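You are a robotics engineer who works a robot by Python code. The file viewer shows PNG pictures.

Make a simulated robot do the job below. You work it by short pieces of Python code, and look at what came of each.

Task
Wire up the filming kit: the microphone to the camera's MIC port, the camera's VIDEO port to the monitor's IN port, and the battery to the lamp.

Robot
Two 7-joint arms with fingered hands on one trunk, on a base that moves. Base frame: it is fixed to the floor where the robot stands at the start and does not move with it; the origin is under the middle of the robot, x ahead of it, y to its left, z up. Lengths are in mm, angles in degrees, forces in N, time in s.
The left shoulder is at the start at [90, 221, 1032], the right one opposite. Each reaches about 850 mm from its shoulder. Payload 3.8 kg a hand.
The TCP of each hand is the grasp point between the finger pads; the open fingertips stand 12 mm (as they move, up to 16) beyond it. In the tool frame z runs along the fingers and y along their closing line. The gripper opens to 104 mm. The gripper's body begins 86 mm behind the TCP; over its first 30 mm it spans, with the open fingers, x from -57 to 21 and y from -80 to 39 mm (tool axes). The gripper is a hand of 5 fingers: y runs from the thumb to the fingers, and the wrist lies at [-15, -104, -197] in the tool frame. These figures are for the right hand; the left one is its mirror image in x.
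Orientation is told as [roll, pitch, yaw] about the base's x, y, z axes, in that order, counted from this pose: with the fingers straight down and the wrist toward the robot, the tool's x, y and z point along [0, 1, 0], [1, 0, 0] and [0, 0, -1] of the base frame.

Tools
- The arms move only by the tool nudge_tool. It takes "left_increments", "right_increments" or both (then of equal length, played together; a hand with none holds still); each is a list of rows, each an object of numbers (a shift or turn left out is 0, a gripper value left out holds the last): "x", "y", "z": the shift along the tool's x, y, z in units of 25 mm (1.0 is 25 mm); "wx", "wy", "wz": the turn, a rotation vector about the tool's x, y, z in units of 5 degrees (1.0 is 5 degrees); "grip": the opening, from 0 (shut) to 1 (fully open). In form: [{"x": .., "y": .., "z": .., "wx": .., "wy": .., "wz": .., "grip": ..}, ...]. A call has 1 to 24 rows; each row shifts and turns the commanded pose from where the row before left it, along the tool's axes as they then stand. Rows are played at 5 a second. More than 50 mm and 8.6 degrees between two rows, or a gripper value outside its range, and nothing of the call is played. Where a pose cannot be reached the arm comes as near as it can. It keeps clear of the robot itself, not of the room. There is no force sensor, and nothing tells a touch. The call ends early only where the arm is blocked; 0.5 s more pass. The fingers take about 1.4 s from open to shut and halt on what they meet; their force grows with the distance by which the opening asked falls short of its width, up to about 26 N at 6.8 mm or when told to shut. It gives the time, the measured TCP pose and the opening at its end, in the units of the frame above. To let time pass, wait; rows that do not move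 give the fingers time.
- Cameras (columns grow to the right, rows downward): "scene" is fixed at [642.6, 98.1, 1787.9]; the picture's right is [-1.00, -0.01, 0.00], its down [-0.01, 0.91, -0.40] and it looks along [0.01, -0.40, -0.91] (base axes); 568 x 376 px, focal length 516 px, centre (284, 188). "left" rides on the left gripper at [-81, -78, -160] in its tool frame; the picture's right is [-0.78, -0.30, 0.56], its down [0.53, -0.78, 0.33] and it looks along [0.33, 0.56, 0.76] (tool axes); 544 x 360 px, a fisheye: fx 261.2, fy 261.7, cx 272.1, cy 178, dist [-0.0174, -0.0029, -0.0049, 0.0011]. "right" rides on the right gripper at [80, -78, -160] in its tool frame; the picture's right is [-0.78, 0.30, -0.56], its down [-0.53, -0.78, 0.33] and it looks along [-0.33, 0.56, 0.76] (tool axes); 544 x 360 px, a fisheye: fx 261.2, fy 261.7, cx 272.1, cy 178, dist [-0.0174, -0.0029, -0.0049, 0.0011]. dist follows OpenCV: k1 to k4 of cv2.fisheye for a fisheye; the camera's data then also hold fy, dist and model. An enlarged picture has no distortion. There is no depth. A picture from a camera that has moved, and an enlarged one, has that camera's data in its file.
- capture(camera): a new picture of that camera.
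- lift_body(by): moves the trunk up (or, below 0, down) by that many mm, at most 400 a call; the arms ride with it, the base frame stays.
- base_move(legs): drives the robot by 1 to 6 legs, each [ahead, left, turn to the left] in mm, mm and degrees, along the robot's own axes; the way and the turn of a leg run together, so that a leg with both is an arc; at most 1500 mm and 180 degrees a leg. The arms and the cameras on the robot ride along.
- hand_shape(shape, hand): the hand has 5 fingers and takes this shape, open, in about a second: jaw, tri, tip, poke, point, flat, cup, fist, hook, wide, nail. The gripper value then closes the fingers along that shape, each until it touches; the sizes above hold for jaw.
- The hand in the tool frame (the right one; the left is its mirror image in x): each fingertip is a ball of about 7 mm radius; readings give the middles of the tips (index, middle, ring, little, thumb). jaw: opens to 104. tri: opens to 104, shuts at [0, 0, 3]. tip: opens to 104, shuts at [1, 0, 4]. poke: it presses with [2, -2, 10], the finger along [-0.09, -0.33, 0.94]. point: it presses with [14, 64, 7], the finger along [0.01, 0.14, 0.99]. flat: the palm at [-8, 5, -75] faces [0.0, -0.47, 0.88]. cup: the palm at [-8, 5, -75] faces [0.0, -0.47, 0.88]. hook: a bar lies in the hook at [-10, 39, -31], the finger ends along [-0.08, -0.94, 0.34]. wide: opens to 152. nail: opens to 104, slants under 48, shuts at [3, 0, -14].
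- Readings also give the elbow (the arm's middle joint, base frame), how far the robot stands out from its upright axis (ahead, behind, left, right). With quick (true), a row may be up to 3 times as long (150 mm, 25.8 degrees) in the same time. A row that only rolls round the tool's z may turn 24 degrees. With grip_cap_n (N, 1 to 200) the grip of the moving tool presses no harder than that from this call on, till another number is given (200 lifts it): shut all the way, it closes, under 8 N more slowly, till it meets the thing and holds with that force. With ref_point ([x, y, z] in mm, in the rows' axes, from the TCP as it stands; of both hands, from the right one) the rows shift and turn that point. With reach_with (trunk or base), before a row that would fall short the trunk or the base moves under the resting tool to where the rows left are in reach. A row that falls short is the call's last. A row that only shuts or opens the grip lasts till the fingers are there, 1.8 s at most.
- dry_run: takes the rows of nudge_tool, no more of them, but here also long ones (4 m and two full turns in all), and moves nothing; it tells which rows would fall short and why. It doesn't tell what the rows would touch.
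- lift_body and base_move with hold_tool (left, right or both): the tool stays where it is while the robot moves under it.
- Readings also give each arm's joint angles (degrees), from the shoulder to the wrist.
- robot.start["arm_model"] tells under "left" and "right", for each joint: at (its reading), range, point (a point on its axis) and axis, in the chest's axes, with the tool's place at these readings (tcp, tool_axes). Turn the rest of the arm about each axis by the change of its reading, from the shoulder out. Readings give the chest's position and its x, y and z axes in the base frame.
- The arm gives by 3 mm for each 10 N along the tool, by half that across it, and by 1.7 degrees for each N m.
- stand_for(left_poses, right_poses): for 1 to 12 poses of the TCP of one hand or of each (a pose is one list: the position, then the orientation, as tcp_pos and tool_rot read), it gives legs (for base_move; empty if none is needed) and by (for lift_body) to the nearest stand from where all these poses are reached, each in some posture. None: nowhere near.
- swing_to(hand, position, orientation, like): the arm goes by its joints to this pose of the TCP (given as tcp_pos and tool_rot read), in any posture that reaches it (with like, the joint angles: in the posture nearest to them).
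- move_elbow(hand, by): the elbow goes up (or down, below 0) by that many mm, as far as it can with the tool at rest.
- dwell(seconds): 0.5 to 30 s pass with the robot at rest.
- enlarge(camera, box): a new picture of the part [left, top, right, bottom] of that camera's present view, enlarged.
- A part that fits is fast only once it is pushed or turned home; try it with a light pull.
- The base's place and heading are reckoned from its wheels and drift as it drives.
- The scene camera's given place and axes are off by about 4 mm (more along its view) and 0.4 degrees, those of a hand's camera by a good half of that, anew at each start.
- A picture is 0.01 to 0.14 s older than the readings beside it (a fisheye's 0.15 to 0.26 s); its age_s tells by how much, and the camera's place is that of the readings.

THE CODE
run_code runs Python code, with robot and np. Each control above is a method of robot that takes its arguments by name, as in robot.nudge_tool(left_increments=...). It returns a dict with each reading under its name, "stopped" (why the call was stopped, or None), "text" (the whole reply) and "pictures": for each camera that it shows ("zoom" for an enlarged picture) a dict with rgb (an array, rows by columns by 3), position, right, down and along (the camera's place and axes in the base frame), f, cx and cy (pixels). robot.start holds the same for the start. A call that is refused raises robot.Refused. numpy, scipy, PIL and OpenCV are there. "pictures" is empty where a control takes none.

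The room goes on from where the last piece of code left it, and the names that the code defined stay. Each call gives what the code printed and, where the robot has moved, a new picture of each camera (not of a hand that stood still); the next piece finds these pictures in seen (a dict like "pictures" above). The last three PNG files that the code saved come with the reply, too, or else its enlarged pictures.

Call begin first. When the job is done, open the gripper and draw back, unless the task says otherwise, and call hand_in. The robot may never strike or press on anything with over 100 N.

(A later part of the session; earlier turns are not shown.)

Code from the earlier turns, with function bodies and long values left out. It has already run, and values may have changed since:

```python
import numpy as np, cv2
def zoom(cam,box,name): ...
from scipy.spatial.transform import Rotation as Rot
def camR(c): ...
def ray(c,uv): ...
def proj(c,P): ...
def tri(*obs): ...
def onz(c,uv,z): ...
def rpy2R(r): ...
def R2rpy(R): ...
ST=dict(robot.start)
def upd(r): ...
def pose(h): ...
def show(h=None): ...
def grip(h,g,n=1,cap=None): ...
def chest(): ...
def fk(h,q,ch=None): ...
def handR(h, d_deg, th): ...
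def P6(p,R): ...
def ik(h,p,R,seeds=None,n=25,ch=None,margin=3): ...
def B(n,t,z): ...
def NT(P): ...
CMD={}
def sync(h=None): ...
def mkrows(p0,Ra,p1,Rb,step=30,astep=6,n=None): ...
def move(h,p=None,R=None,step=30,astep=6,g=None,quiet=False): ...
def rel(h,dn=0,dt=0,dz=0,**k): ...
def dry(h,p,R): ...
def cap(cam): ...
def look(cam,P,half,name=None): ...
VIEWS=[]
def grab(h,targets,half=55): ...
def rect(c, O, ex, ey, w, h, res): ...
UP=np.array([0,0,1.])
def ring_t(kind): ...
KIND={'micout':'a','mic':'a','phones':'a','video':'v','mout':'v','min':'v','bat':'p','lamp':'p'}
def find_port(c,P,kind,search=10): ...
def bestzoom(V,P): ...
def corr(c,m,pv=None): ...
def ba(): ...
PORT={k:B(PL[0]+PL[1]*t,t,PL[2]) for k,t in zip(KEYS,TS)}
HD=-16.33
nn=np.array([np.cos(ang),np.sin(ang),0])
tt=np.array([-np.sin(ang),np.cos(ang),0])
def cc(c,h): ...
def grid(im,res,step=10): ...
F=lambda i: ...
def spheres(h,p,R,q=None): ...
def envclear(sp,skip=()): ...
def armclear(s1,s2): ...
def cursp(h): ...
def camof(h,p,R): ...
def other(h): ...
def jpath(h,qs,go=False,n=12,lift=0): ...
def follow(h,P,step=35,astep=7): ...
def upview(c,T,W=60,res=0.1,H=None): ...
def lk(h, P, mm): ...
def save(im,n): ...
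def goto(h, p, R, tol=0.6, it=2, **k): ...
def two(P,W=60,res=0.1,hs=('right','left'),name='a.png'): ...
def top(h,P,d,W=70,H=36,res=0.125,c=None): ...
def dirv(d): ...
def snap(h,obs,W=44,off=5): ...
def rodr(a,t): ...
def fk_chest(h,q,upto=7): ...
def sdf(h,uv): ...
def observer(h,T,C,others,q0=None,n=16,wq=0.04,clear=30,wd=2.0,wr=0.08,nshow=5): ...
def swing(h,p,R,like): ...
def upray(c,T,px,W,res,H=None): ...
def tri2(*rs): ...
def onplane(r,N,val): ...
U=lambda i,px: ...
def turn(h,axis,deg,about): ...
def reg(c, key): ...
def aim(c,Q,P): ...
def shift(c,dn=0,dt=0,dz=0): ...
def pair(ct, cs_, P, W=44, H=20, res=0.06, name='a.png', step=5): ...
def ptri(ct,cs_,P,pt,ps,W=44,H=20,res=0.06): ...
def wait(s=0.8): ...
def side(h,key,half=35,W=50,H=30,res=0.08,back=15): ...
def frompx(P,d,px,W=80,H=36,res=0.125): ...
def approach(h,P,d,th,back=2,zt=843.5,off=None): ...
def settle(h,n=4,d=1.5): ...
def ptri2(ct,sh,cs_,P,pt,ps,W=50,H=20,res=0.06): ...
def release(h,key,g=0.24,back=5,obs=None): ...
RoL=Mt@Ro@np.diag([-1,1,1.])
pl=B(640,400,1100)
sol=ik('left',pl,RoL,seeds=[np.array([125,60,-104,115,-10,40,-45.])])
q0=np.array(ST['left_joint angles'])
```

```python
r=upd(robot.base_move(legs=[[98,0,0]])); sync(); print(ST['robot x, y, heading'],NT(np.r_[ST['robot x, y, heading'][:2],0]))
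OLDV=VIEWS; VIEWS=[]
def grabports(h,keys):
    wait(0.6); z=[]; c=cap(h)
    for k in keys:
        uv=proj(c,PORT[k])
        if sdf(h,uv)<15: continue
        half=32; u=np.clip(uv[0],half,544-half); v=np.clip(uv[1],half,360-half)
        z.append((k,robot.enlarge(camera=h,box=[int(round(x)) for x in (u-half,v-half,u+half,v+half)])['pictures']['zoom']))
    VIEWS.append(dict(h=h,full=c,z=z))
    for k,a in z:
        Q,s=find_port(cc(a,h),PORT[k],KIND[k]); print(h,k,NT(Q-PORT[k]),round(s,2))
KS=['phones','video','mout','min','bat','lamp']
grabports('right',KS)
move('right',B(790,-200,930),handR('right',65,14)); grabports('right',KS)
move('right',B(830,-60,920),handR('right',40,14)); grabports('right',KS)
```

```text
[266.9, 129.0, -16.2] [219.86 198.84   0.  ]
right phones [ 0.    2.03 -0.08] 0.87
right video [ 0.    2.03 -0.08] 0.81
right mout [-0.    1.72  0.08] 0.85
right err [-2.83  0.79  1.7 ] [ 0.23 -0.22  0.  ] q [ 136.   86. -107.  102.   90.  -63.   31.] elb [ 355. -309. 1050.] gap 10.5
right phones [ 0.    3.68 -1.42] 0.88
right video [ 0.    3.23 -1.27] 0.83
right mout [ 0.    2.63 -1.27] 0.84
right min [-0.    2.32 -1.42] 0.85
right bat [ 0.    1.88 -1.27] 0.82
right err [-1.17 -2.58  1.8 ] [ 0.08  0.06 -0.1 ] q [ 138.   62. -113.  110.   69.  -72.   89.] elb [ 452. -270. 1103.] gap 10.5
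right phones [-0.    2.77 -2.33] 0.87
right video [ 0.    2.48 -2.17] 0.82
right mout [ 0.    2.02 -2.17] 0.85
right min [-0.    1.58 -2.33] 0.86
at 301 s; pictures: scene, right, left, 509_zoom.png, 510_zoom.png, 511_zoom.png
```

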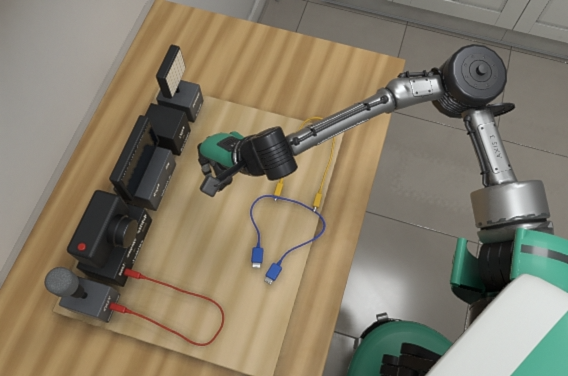

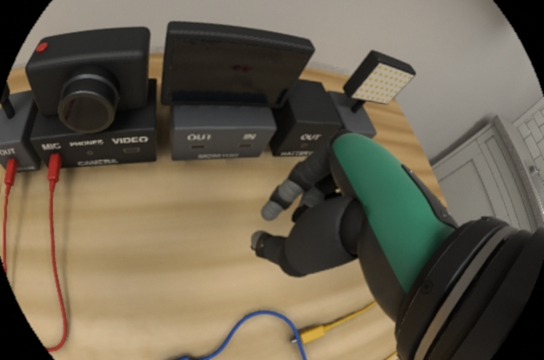

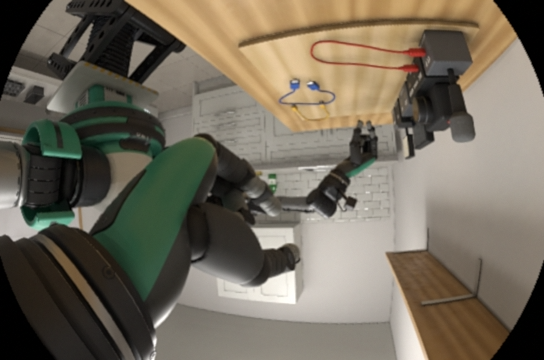

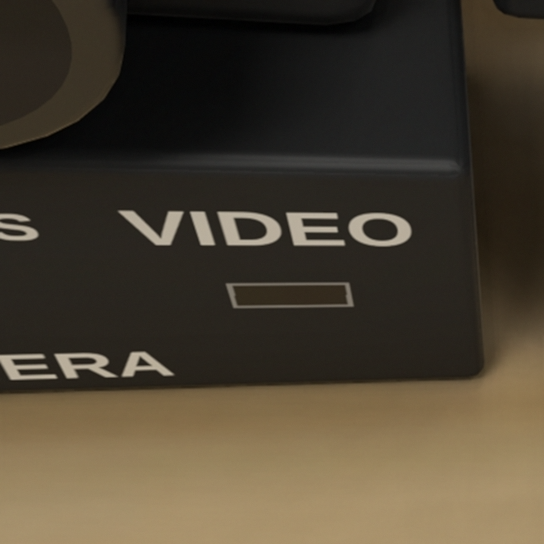

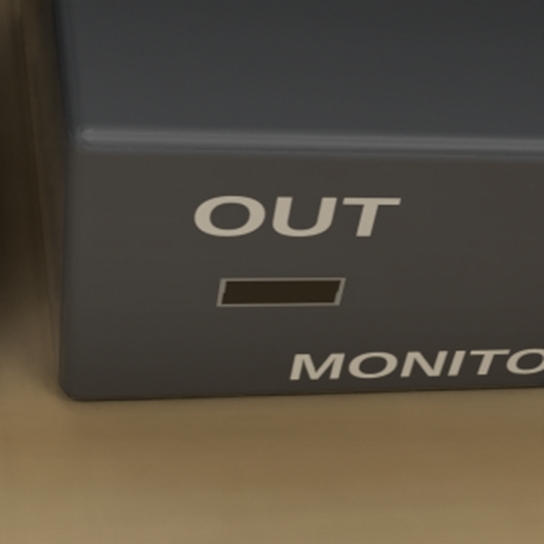

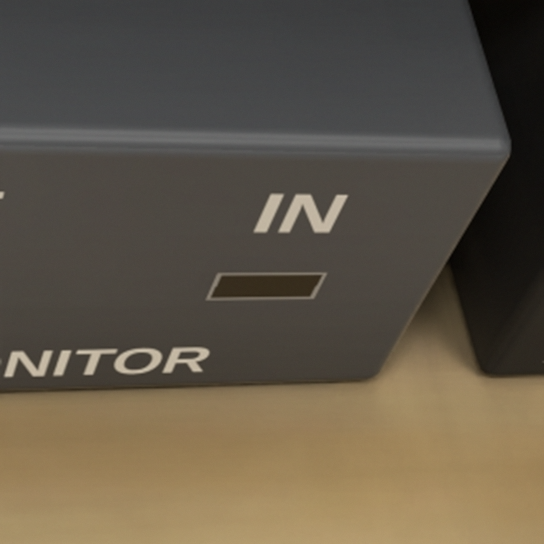

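```python
PORT={k:v+B(-1,2,0) for k,v in PORT.items()}
def move(h,p=None,R=None,step=30,astep=6,g=None,quiet=False):
    p0,Ra=CMD[h]; p=p0 if p is None else np.array(p,float); R=Ra if R is None else R
    rows=mkrows(p0,Ra,p,R,step,astep)
    big=np.linalg.norm(p-p0)>30 or np.degrees(Rot.from_matrix(Ra.T@R).magnitude())>8
    if big:
        t=robot.dry_run(**{h+'_increments':mkrows(p0,Ra,p,R,n=min(24,max(len(rows),4)))})['text']
        if 'every row is in reach' not in t: raise RuntimeError(t)
    if g is not None: rows[0]['grip']=g
    ch=6 if big else 24
    for i in range(0,len(rows),ch):
        r=upd(robot.nudge_tool(**{h+'_increments':rows[i:i+ch]}))
        if r.get('stopped') or 'short' in r['text'] or ST[h+'_elbow'][2]<950:
            sync(h); raise RuntimeError(r['text'])
    CMD[h]=(p,R); pm,Rm=pose(h)
    if not quiet: print(h,'err',NT(pm-p),'q',np.round(ST[h+'_joint angles']),'elb',NT(ST[h+'_elbow']).round(),'gap',ST[h+'_finger_gap'])
    return True
grip('left',0.1)
pl=B(665,260,965); print(ik('left',pl,RoL,seeds=[np.array(ST['left_joint angles'])]))
move('left',pl,RoL); print(envclear(cursp('left')),NT(camof('left',*pose('left'))['position']))
b1=B(719,28,840)
move('right',b1+B(-12,-20,65),handR('right',86,8),g=0.32); wait()
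print(armclear(cursp('left'),cursp('right')))
save(top('right',b1,86,W=80,H=70),'a.png')
```

```text
[(array([ 110.86,   77.78, -101.56,  125.25,  -16.09,   44.07,  -56.03]), array([ 579.87,  560.02, 1032.26]))]
left err [-2.34  1.68  0.2 ] q [108.  79. -98. 126. -17.  45. -55.] elb [ 396.  701. 1030.] gap 10.3
(np.float64(62.0), (2, 10)) [722.28 446.01 938.52]
right err [-2.64 -0.35  2.2 ] q [ 136.   78. -108.  132.   81.  -62.   48.] elb [ 391. -300. 1073.] gap 33.3
(np.float64(206.1), 4, 8)
at 309 s; pictures: scene, right, left, a.png
```

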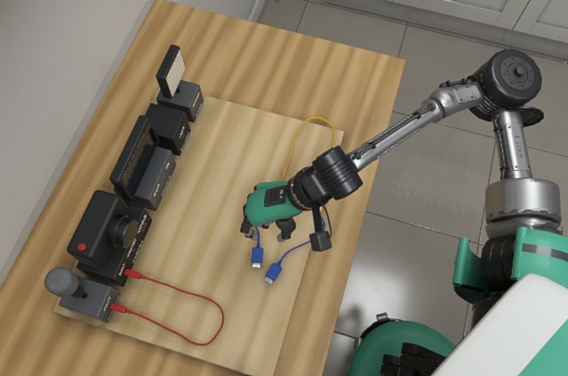

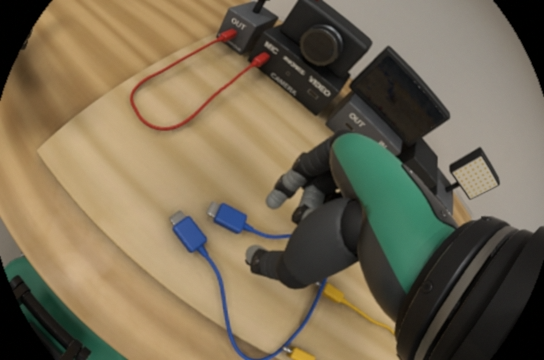

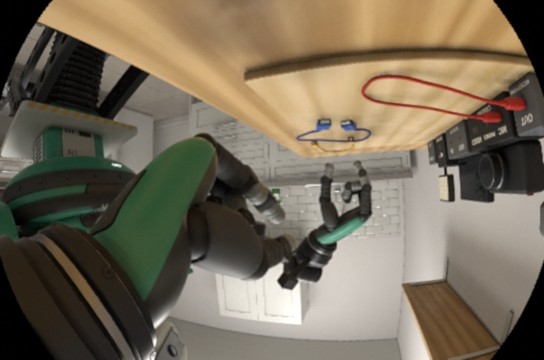

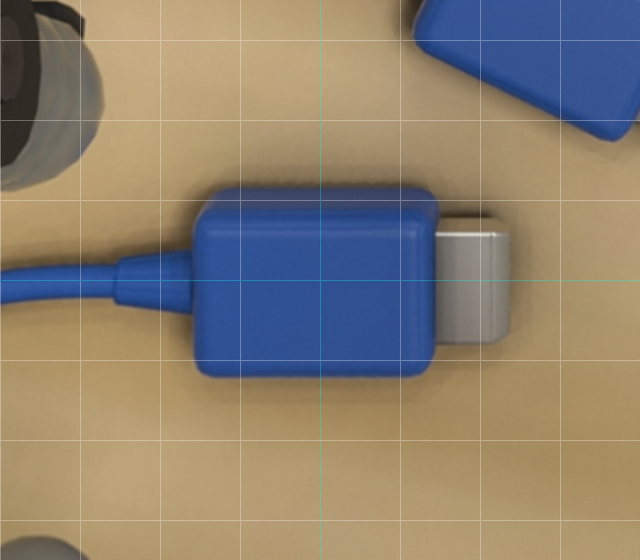

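```python
b1=frompx(b1,86,(315,282),H=70); print(NT(b1))
grip('right',0.28,n=2)
pT,RB=approach('right',b1,86,14,back=2); print(pT)
settle('right',2); wait(0.6)
cs=two(b1,W=70,hs=('left','right'))
```

```text
[719.43  27.52 840.  ]
right at [ 698.7 -180.5  850.9] [721.26  23.23 850.9 ] e [ 0.34 -1.17 -0.56] q [ 127.   76. -111.  128.   76.  -50.   51.] elb [ 407. -297. 1062.] gap 26.5
[ 698.7  -179.28  846.46]
z 848.6 cmd 846.7
z 846.7 cmd 845.2
at 314 s; pictures: scene, right, a.png
```

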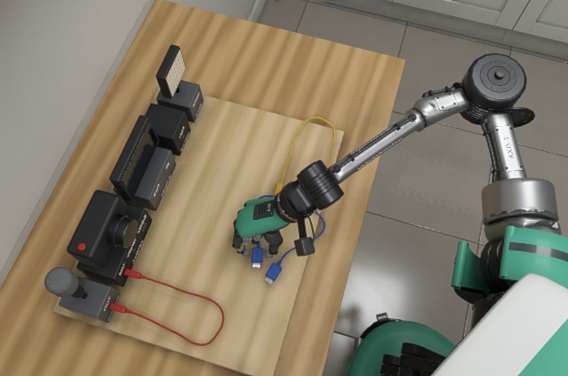

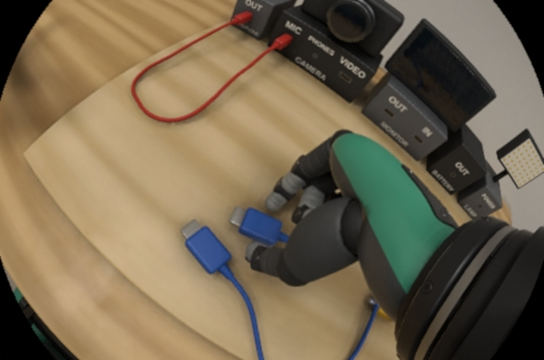

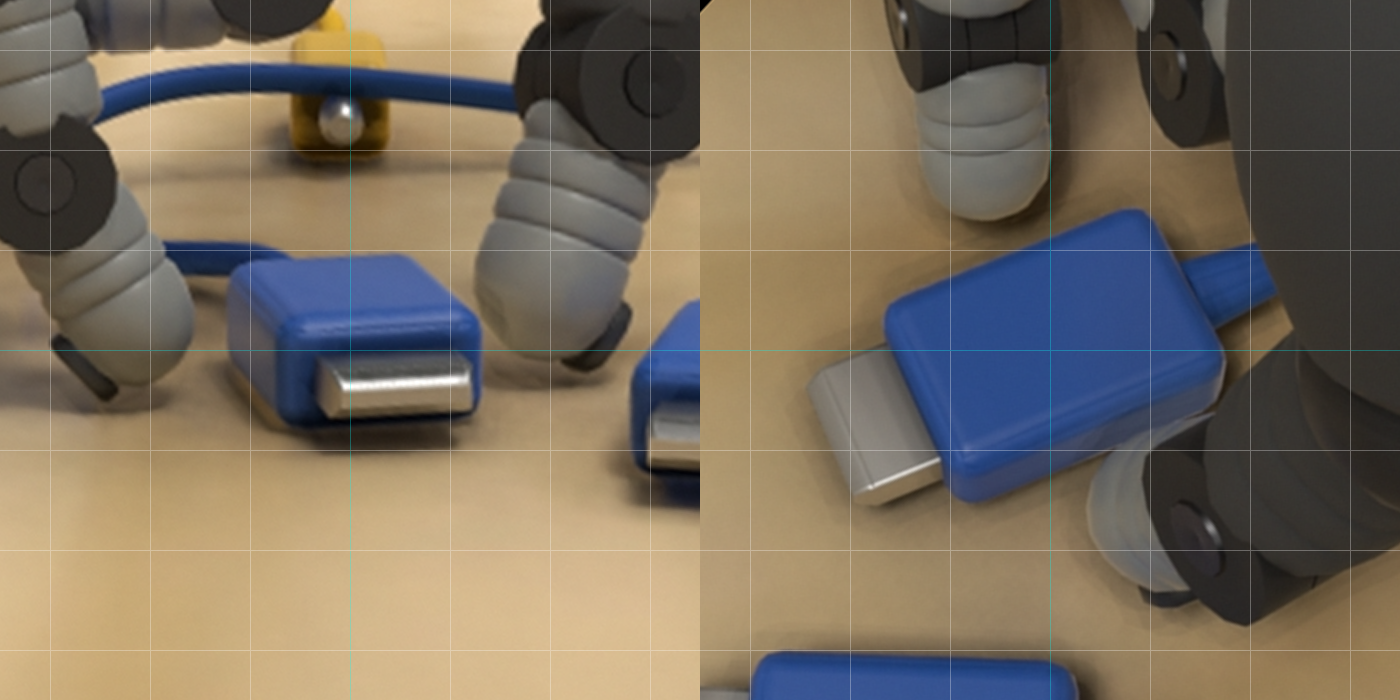

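```python
rel('right',dn=-1.5,dz=-0.2,quiet=True); wait(0.5)
grip('right',0,n=2,cap=5); wait(0.5); ims=[snap('right','left',W=50)]
rel('right',dz=6,step=3); wait(0.5); ims.append(snap('right','left',W=50))
grip('right',0,n=2,cap=8); wait(2); ims.append(snap('right','left',W=50)); print(ST['right_fingertips'])
save(np.hstack(ims),'a.png')
```

```text
right err [-3.36 -0.87  1.02] q [ 126.   76. -111.  128.   76.  -50.   51.] elb [ 403. -296. 1059.] gap 12.1
[[0.4, 13.8, 5.4], [-7.9, -2.3, -59.2], [-24.9, -3.9, -65.4], [-36.6, -5.9, -69.6], [0.6, -17.7, 3.1]]
at 321 s; pictures: scene, right, a.png
```

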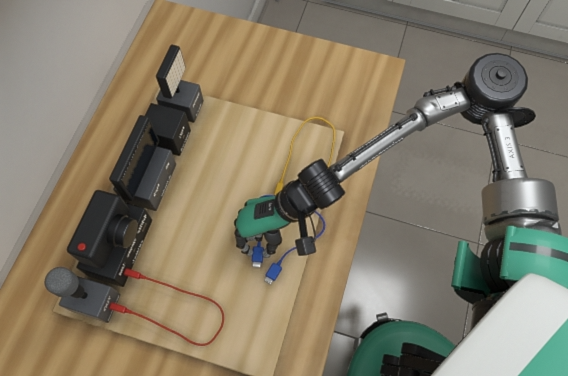

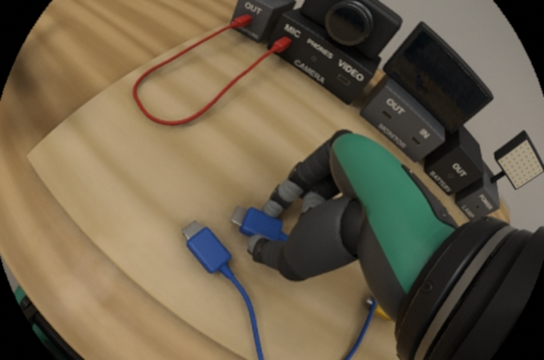

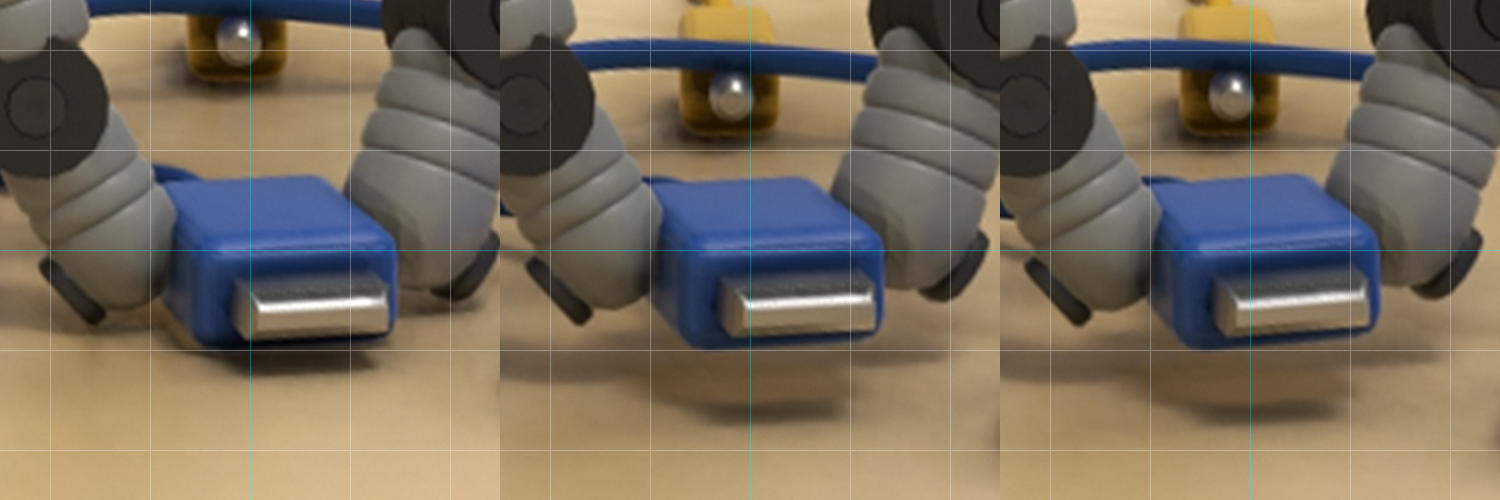

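```python
rel('right',dz=35,step=8)
RI=handR('right',HD,14); Tm=PORT['min']; print(NT(Tm))
for p,R in [(B(785,5,890),handR('right',50,14)),(B(845,-45,885),handR('right',15,14)),(B(878,-82.5,868),RI)]: move('right',p,R,step=12,astep=4)
p1=B(742,-82.5+135+30,950)
sol=ik('left',p1,RoL,seeds=[np.array(ST['left_joint angles'])]); print(sol,NT(camof('left',p1,RoL)['position']))
sp=spheres('left',p1,RoL,sol[0][0]); print(armclear(cursp('right'),sp),envclear(sp))
```

```text
right err [-2.33 -0.47  2.52] q [ 130.   76. -109.  128.   81.  -54.   49.] elb [ 403. -300. 1072.] gap 13.0
[936.78 -82.58 862.5 ]
right err [-2.59 -0.53  0.1 ] q [ 128.   63. -108.  121.   63.  -70.   92.] elb [ 455. -268. 1091.] gap 13.5
right err [-2.12 -1.17  0.3 ] q [ 126.   50. -107.  104.   63.  -88.  117.] elb [ 510. -231. 1094.] gap 13.5
right err [-2.96  0.21  2.7 ] q [ 121.   38. -107.   82.   67. -100.  136.] elb [ 554. -177. 1086.] gap 13.5
[(array([ 79.79,  36.83, -67.74, 103.86, -56.34,  38.4 , -24.46]), array([676.07, 399.69, 930.92]))] [801.25 266.91 923.02]
(np.float64(76.6), 6, 4) (np.float64(34.9), (10, 10))
at 332 s; pictures: scene, right
```

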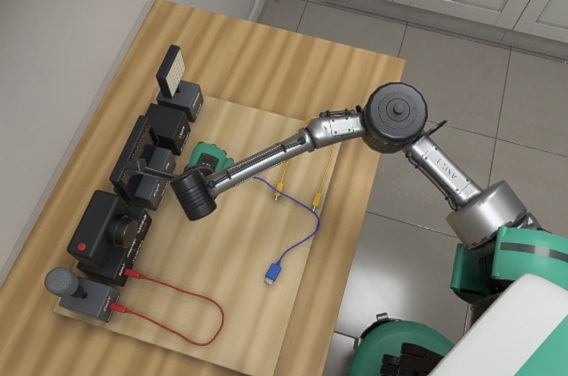

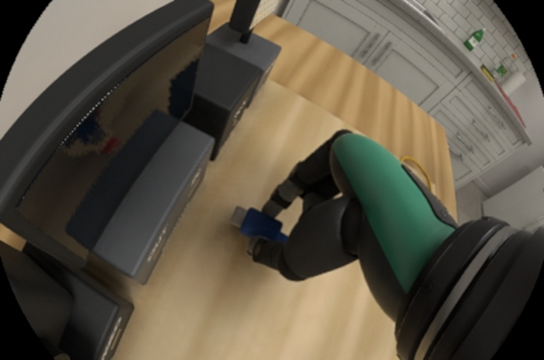

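```python
move('left',p1,RoL,step=25); print(envclear(cursp('left')),armclear(cursp('left'),cursp('right'))); wait()
cs_=lk('left',Tm-nn*30,48); raw=cs_; cs_,d,s=reg(cs_,'min'); print(d,s); SH=NT(cs_['position']-raw['position'])
ct=lk('right',Tm-nn*30,50); print(NT(ct['position']))
pair(ct,cs_,Tm,W=80,H=34,res=0.08)
save(grid(rect(ct,Tm,-tt,-UP,60,70,0.12),0.12),'b.png')
```

```text
left err [-1.78  0.16  0.1 ] q [103.  40. -95. 105. -22.  28. -48.] elb [ 549.  587. 1015.] gap 10.3
(np.float64(46.9), (2, 10)) (np.float64(77.3), 4, 6)
[-0.   -3.23  1.42] 0.7577997446060181
[ 913.24   -3.82 1042.65]
at 336 s; pictures: scene, left, a.png, b.png
```

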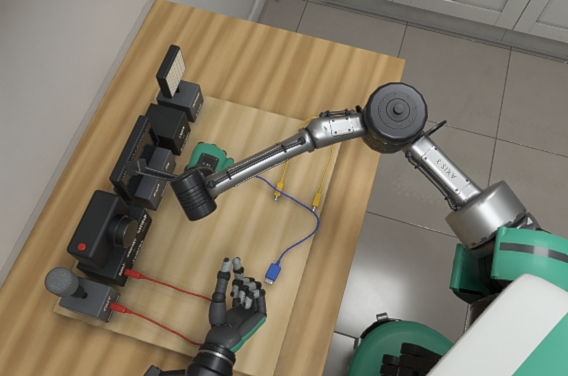

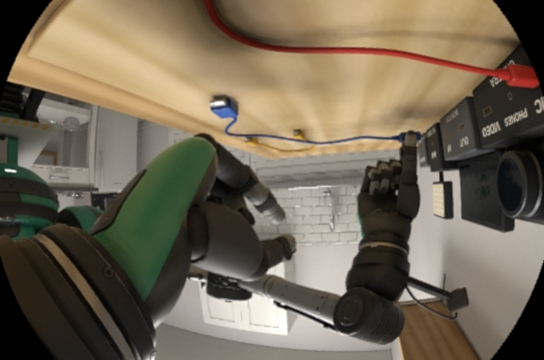

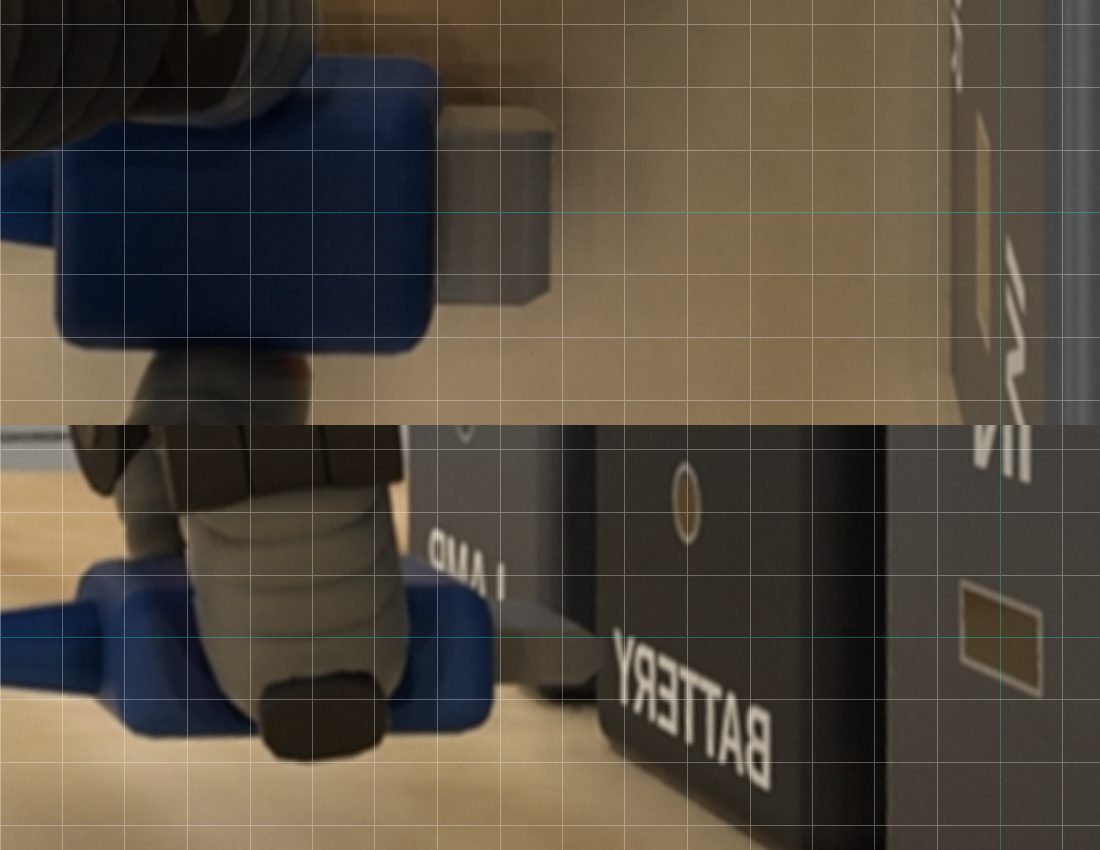

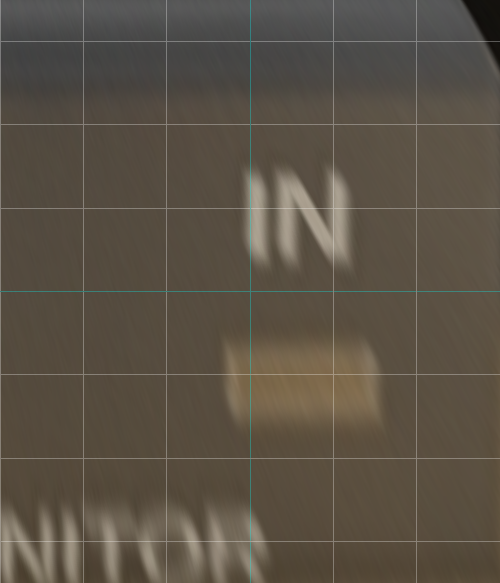

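```python
X=ptri2(ct,(1.25,1.5,0),cs_,Tm,(552,205),(566,641),W=80,H=34,res=0.08)
turn('right',UP,0.7,X)
d=NT(Tm-X); rel('right',dn=d[0]-16,dt=d[1],dz=d[2],step=5); wait()
cs_=lk('left',Tm-nn*20,40); raw=cs_; cs_,d,s=reg(cs_,'min'); print(d,s); SH=NT(cs_['position']-raw['position'])
ct=lk('right',Tm-nn*20,40); print(NT(ct['position']))
pair(ct,cs_,Tm,W=56,H=34,res=0.07)
```

```text
rel port [-34.88   1.88  -0.09] miss 0.35
right err [-0.69  0.14  1.  ] q [ 123.   38. -110.   83.   68.  -99.  136.] elb [ 552. -173. 1092.] gap 13.5
right err [-2.9   0.24  0.61] q [ 122.   35. -109.   77.   68.  -97.  133.] elb [ 560. -164. 1089.] gap 13.5
[-0.   -3.23  1.42] 0.7182090282440186
[ 933.47   -4.97 1041.65]
at 339 s; pictures: scene, right, a.png
```

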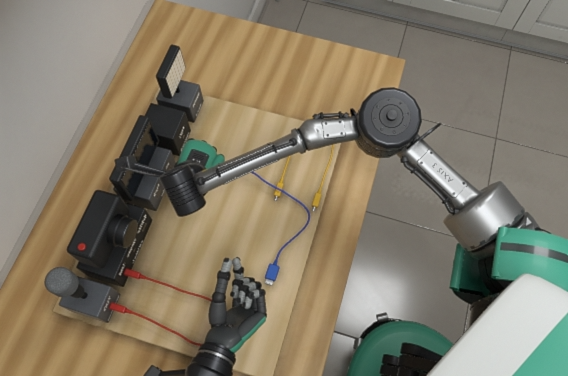

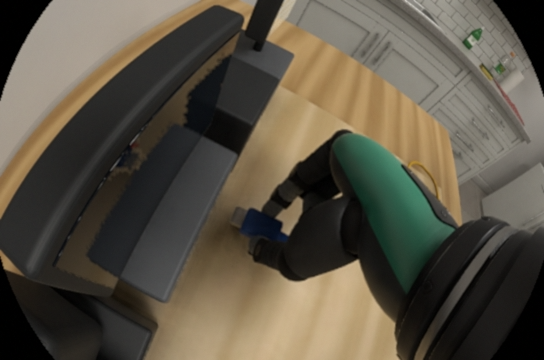

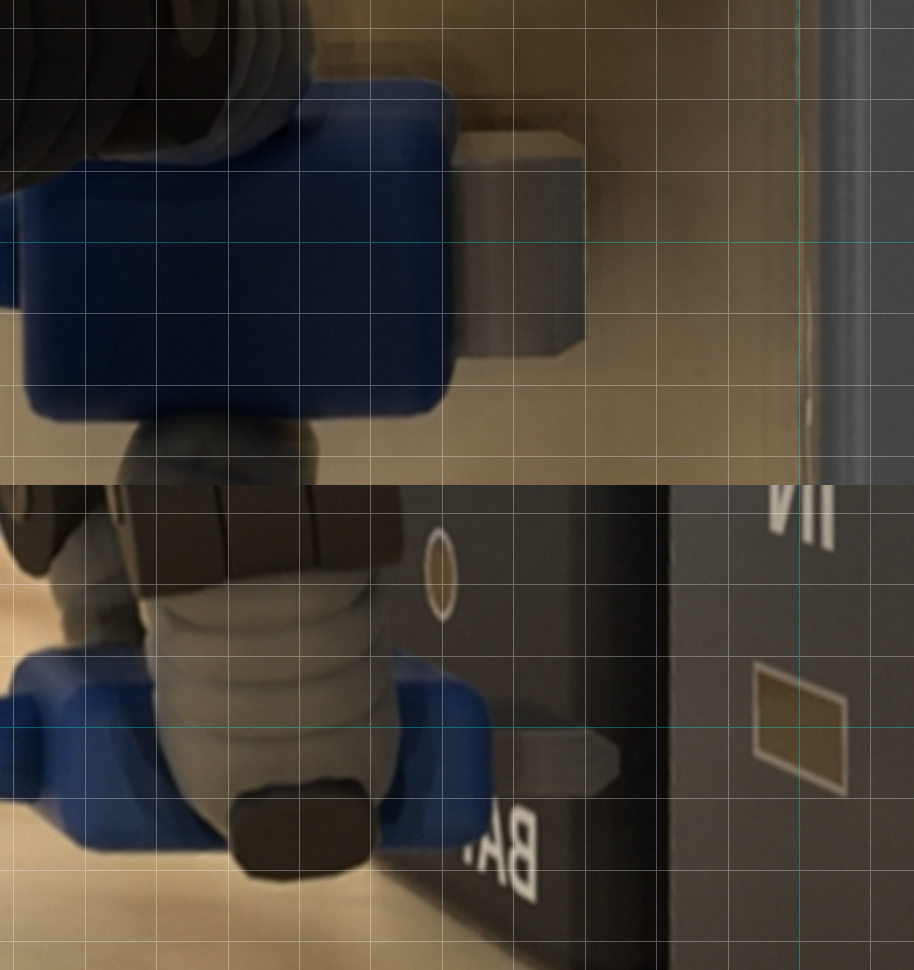

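```python
c2=lk('right',Tm+UP*30+tt*25,85); save(grid(rect(c2,Tm+UP*30+tt*27,nn,-tt,60,130,0.13),0.13),'b.png')
V=OLDV[1]; a=cc(bestzoom(V,PORT['mout']),'left'); a,d,s=reg(a,'min'); print(d,s)
save(grid(rect(a,Tm+tt*27,-tt,-UP,130,70,0.13),0.13),'a.png')
```

```text
[ 0.   -2.17  1.27] 0.8408436179161072
at 339 s; pictures: b.png, a.png
```

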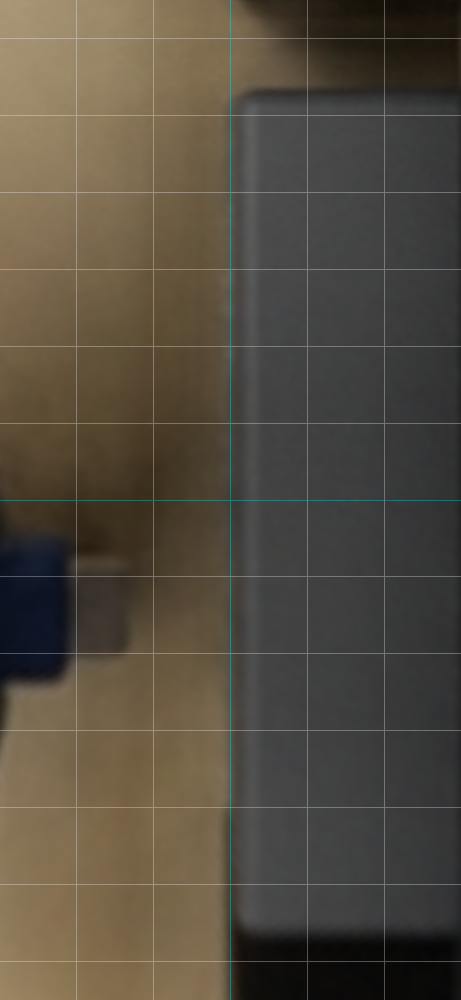

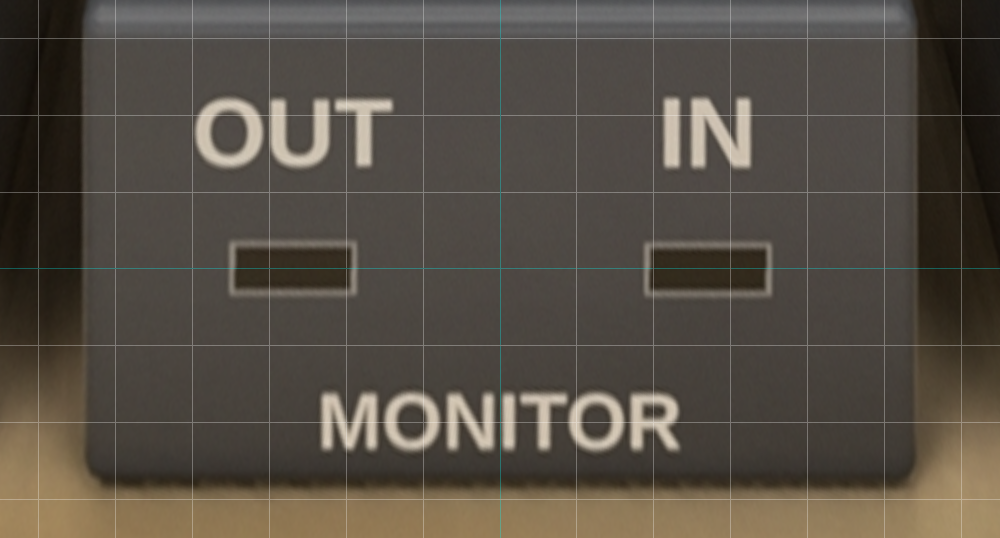

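```python
X=ptri2(ct,(-0.2,1.65,0),cs_,Tm,(585,245),(620-39,763-17),W=56,H=34,res=0.07)
d=NT(Tm-X); rel('right',dn=d[0]-6,dt=d[1],dz=d[2],step=3); wait()
def both(h,key,W=44,H=34,res=0.07,ctr=0,span=130,box=None):
    global cs_,ct,SH
    P=PORT[key]; o=other(h)
    raw=lk(o,P-nn*18,36); cs_,d,s=reg(raw,key)
    if s>0.55: SH=NT(cs_['position']-raw['position'])
    else: cs_=shift(raw,*SH)
    print('side reg',d,round(s,2))
    ct=lk(h,P-nn*18,36); c2=lk(h,P+UP*30+tt*ctr,span*0.62)
    save(grid(rect(c2,P+UP*30+tt*ctr,-tt,-nn,span,30,0.13),0.13),'b.png')
    pair(ct,cs_,P,W=W,H=H,res=res)
both('right','min',ctr=27)
```

```text
rel port [-15.4    0.84  -1.23] miss 0.15
right err [-1.88 -0.35  2.18] q [ 121.   33. -109.   74.   68.  -97.  131.] elb [ 562. -160. 1090.] gap 13.5
side reg [-0.   -3.23  1.58] 0.68
at 341 s; pictures: scene, right, b.png, a.png
```

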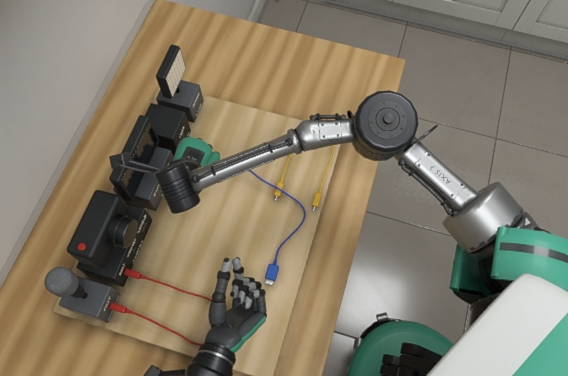

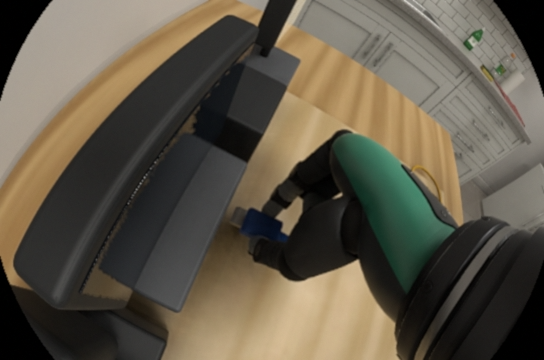

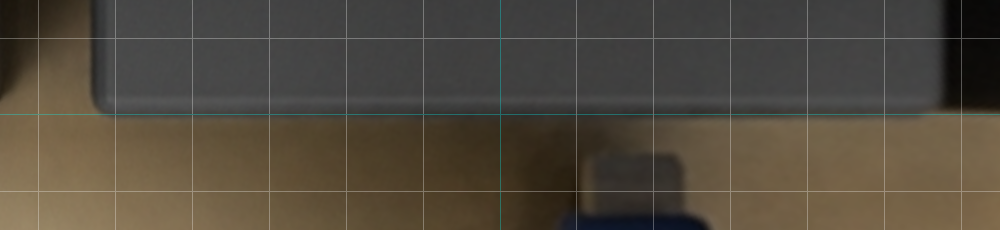

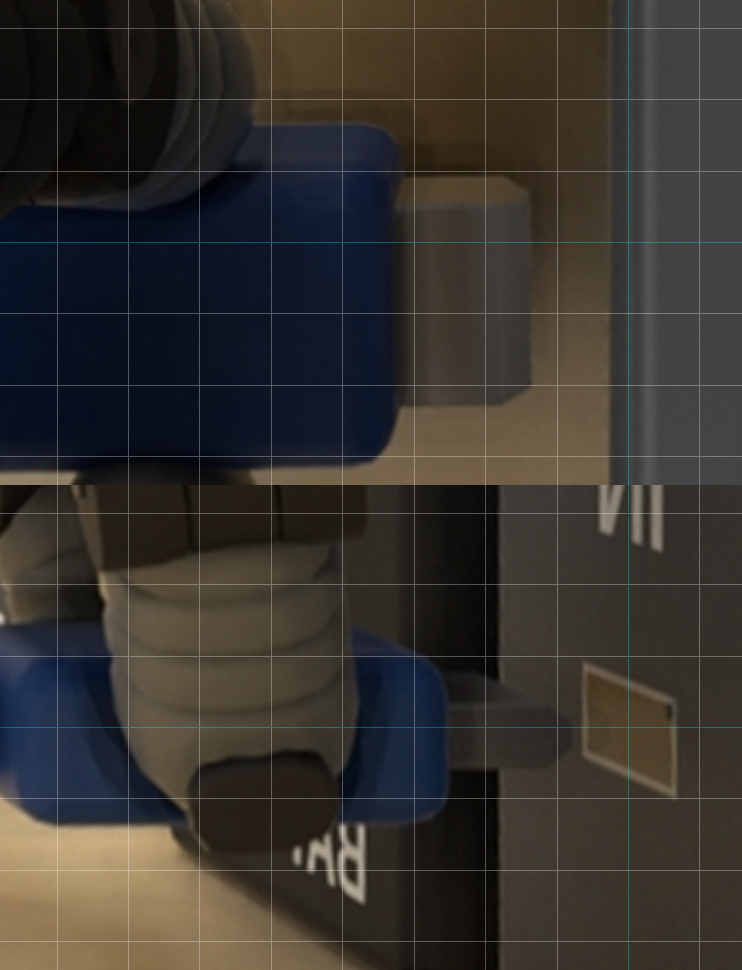

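```python
rel('right',dn=5,dt=0.65,dz=-0.35,step=1.5); wait(0.6); ims=[side('left','min',H=26)]
rel('right',dn=4.5,step=1); wait(0.6); ims.append(side('left','min',H=26))
save(np.vstack(ims),'a.png')
```

```text
right err [-1.63  0.64  0.23] q [ 121.   32. -109.   72.   68.  -96.  130.] elb [ 568. -154. 1086.] gap 13.5
right err [-3.59 -0.91  2.53] q [ 120.   32. -108.   70.   68.  -96.  130.] elb [ 567. -152. 1087.] gap 13.6
at 344 s; pictures: scene, right, a.png
```

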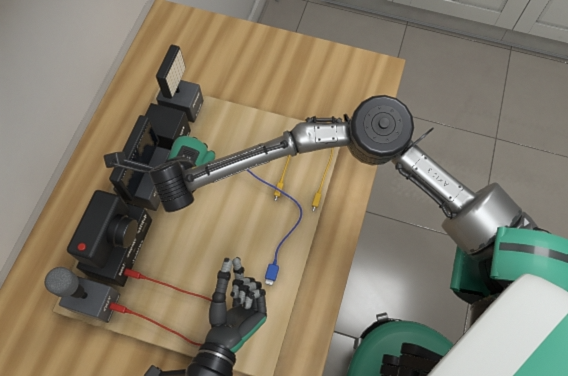

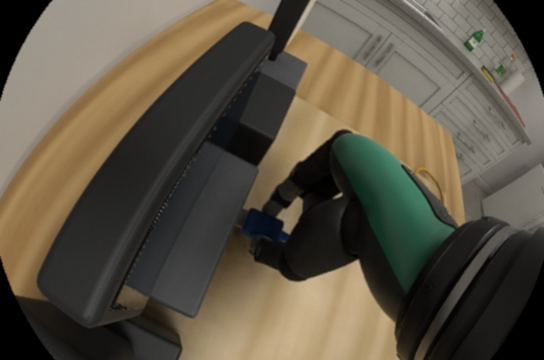

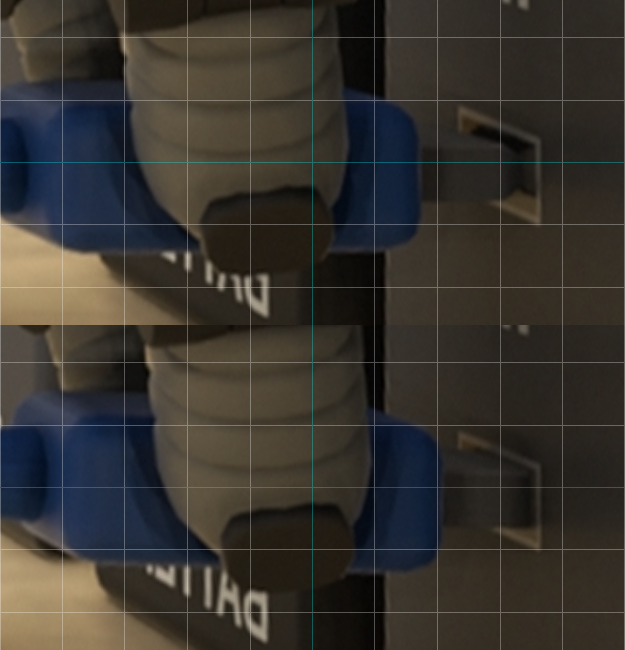

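```python
rel('right',dn=1,dz=-0.9,step=1); wait(0.6); ims=[side('left','min',H=26)]
rel('right',dn=2.5,step=1); wait(0.6); ims.append(side('left','min',H=26))
save(np.vstack(ims),'a.png')
```

```text
right err [-2.91  0.11  1.63] q [ 120.   31. -108.   70.   68.  -96.  130.] elb [ 569. -148. 1084.] gap 13.5
right err [-2.97 -0.74  2.63] q [ 120.   31. -108.   69.   68.  -96.  129.] elb [ 569. -149. 1088.] gap 12.3
at 347 s; pictures: scene, a.png
```

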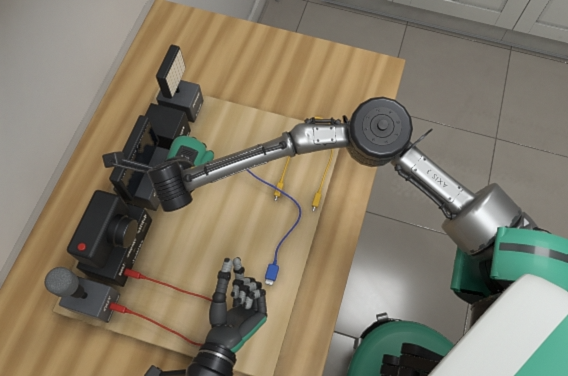

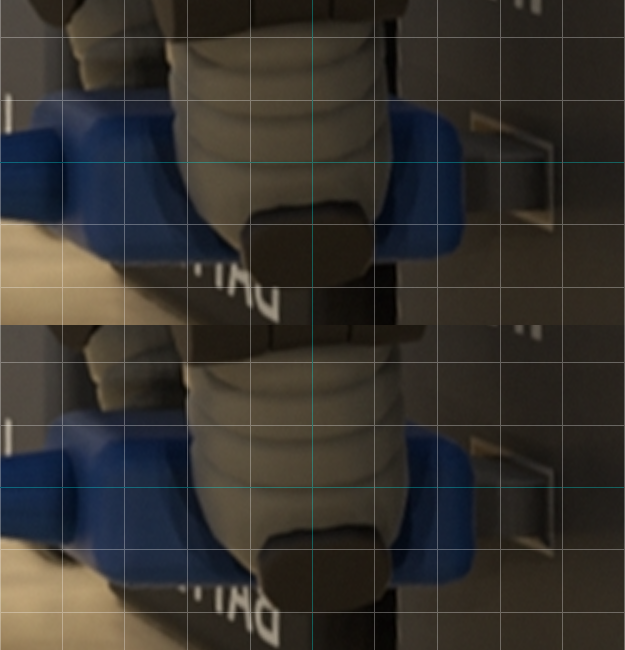

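```python
grip('right',0,n=2,cap=16); ims=[]
for d in (2,2,2):
    rel('right',dn=d,step=1); wait(0.6); ims.append(side('left','min',H=26))
save(np.vstack(ims),'a.png')
```

```text
right err [-6.78 -2.73  2.03] q [ 120.   31. -108.   68.   68.  -96.  129.] elb [ 569. -147. 1085.] gap 12.3
right err [-4.98 -0.06  1.53] q [ 120.   30. -108.   68.   68.  -96.  129.] elb [ 572. -146. 1082.] gap 12.4
right err [-6.02  0.22  1.63] q [ 120.   30. -108.   67.   68.  -96.  128.] elb [ 572. -143. 1084.] gap 12.9
at 352 s; pictures: scene, right, a.png
```

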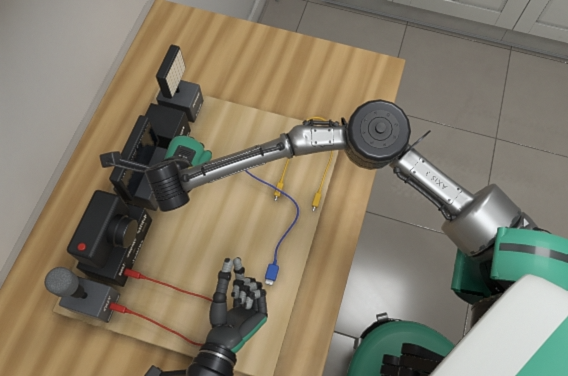

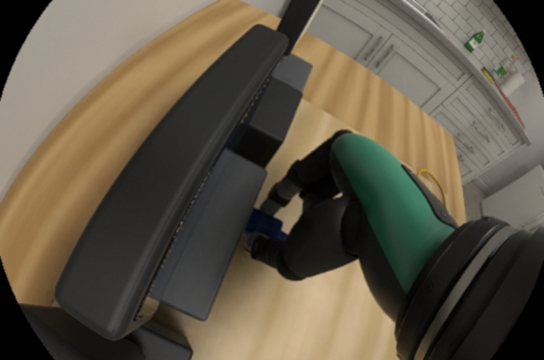

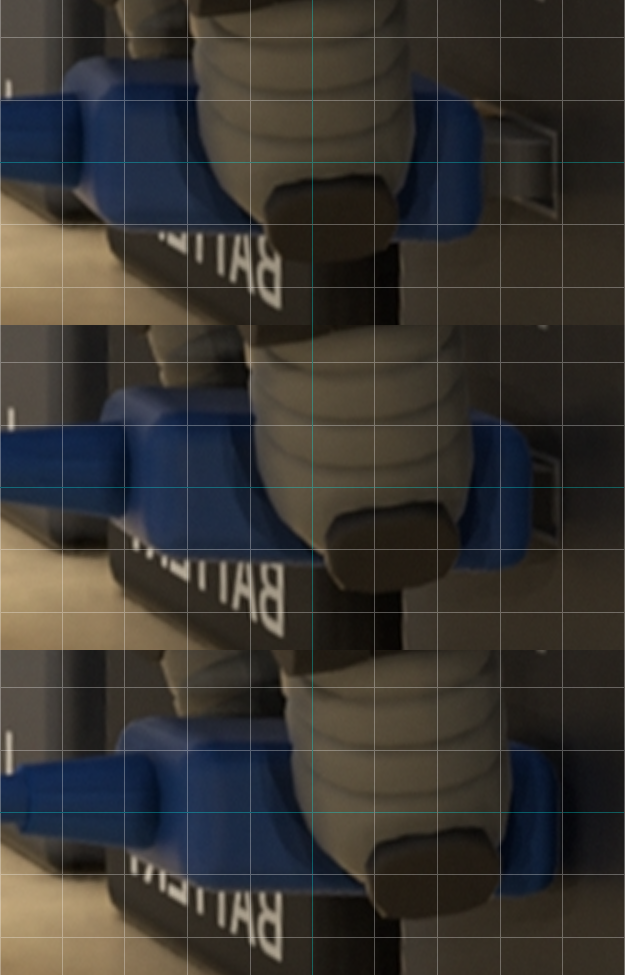

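```python
ims=[]
for d in (1.5,1.5):
    rel('right',dn=d,step=1); wait(0.6); ims.append(side('left','min',H=26))
save(np.vstack(ims),'a.png')
c=lk('right',Tm-nn*18,40); save(grid(rect(c,Tm-nn*20,nn,-tt,60,44,0.08),0.08,5),'b.png')
```

```text
right err [-7.94  0.21  2.33] q [ 120.   30. -108.   66.   68.  -96.  128.] elb [ 573. -140. 1083.] gap 12.9
right err [-6.96  1.35  2.93] q [ 119.   29. -108.   66.   68.  -95.  128.] elb [ 574. -140. 1085.] gap 13.1
at 354 s; pictures: scene, a.png, b.png
```

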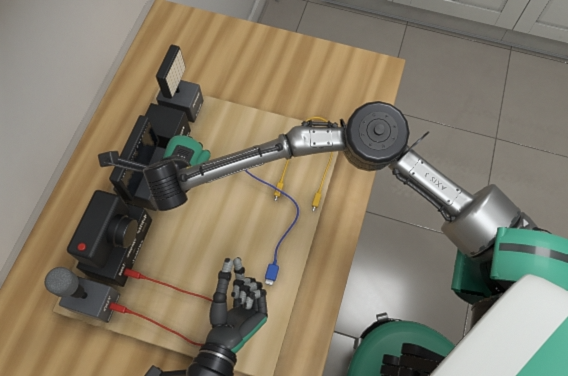

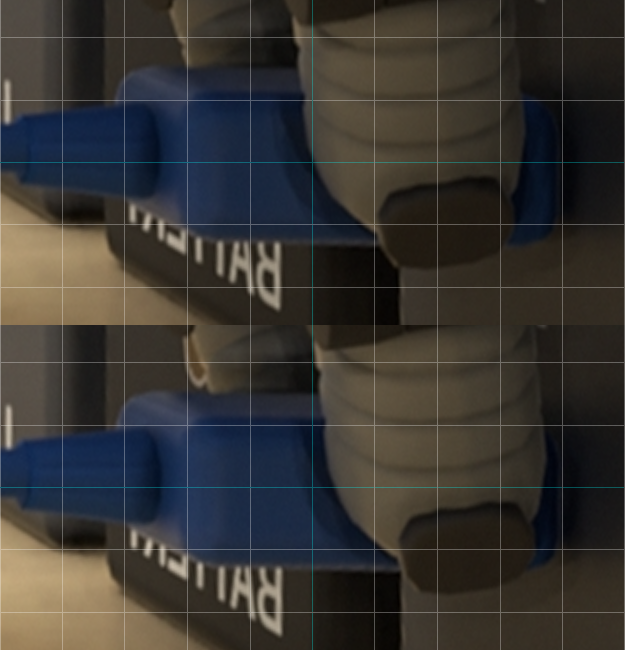

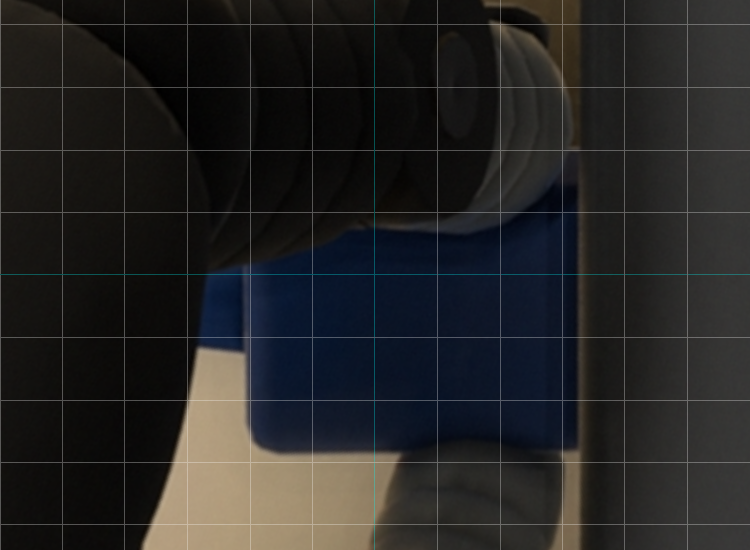

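```python
release('right','min',g=0.33,back=5)
c=lk('right',Tm-nn*15,40); save(grid(rect(c,Tm-nn*15,-tt,-nn,60,50,0.1),0.1),'b.png')
```

```text
right err [-4.11  0.51  1.33] q [ 120.   30. -108.   67.   67.  -96.  128.] elb [ 572. -144. 1084.] gap 13.1
right err [-0.78 -0.45  1.63] q [ 120.   30. -108.   68.   67.  -96.  129.] elb [ 571. -145. 1084.] gap 13.0
right err [-2.19 -0.76  2.03] q [ 128.   39. -108.   84.   70. -103.  133.] elb [ 544. -183. 1105.] gap 34.9
at 364 s; pictures: scene, right, a.png, b.png
```

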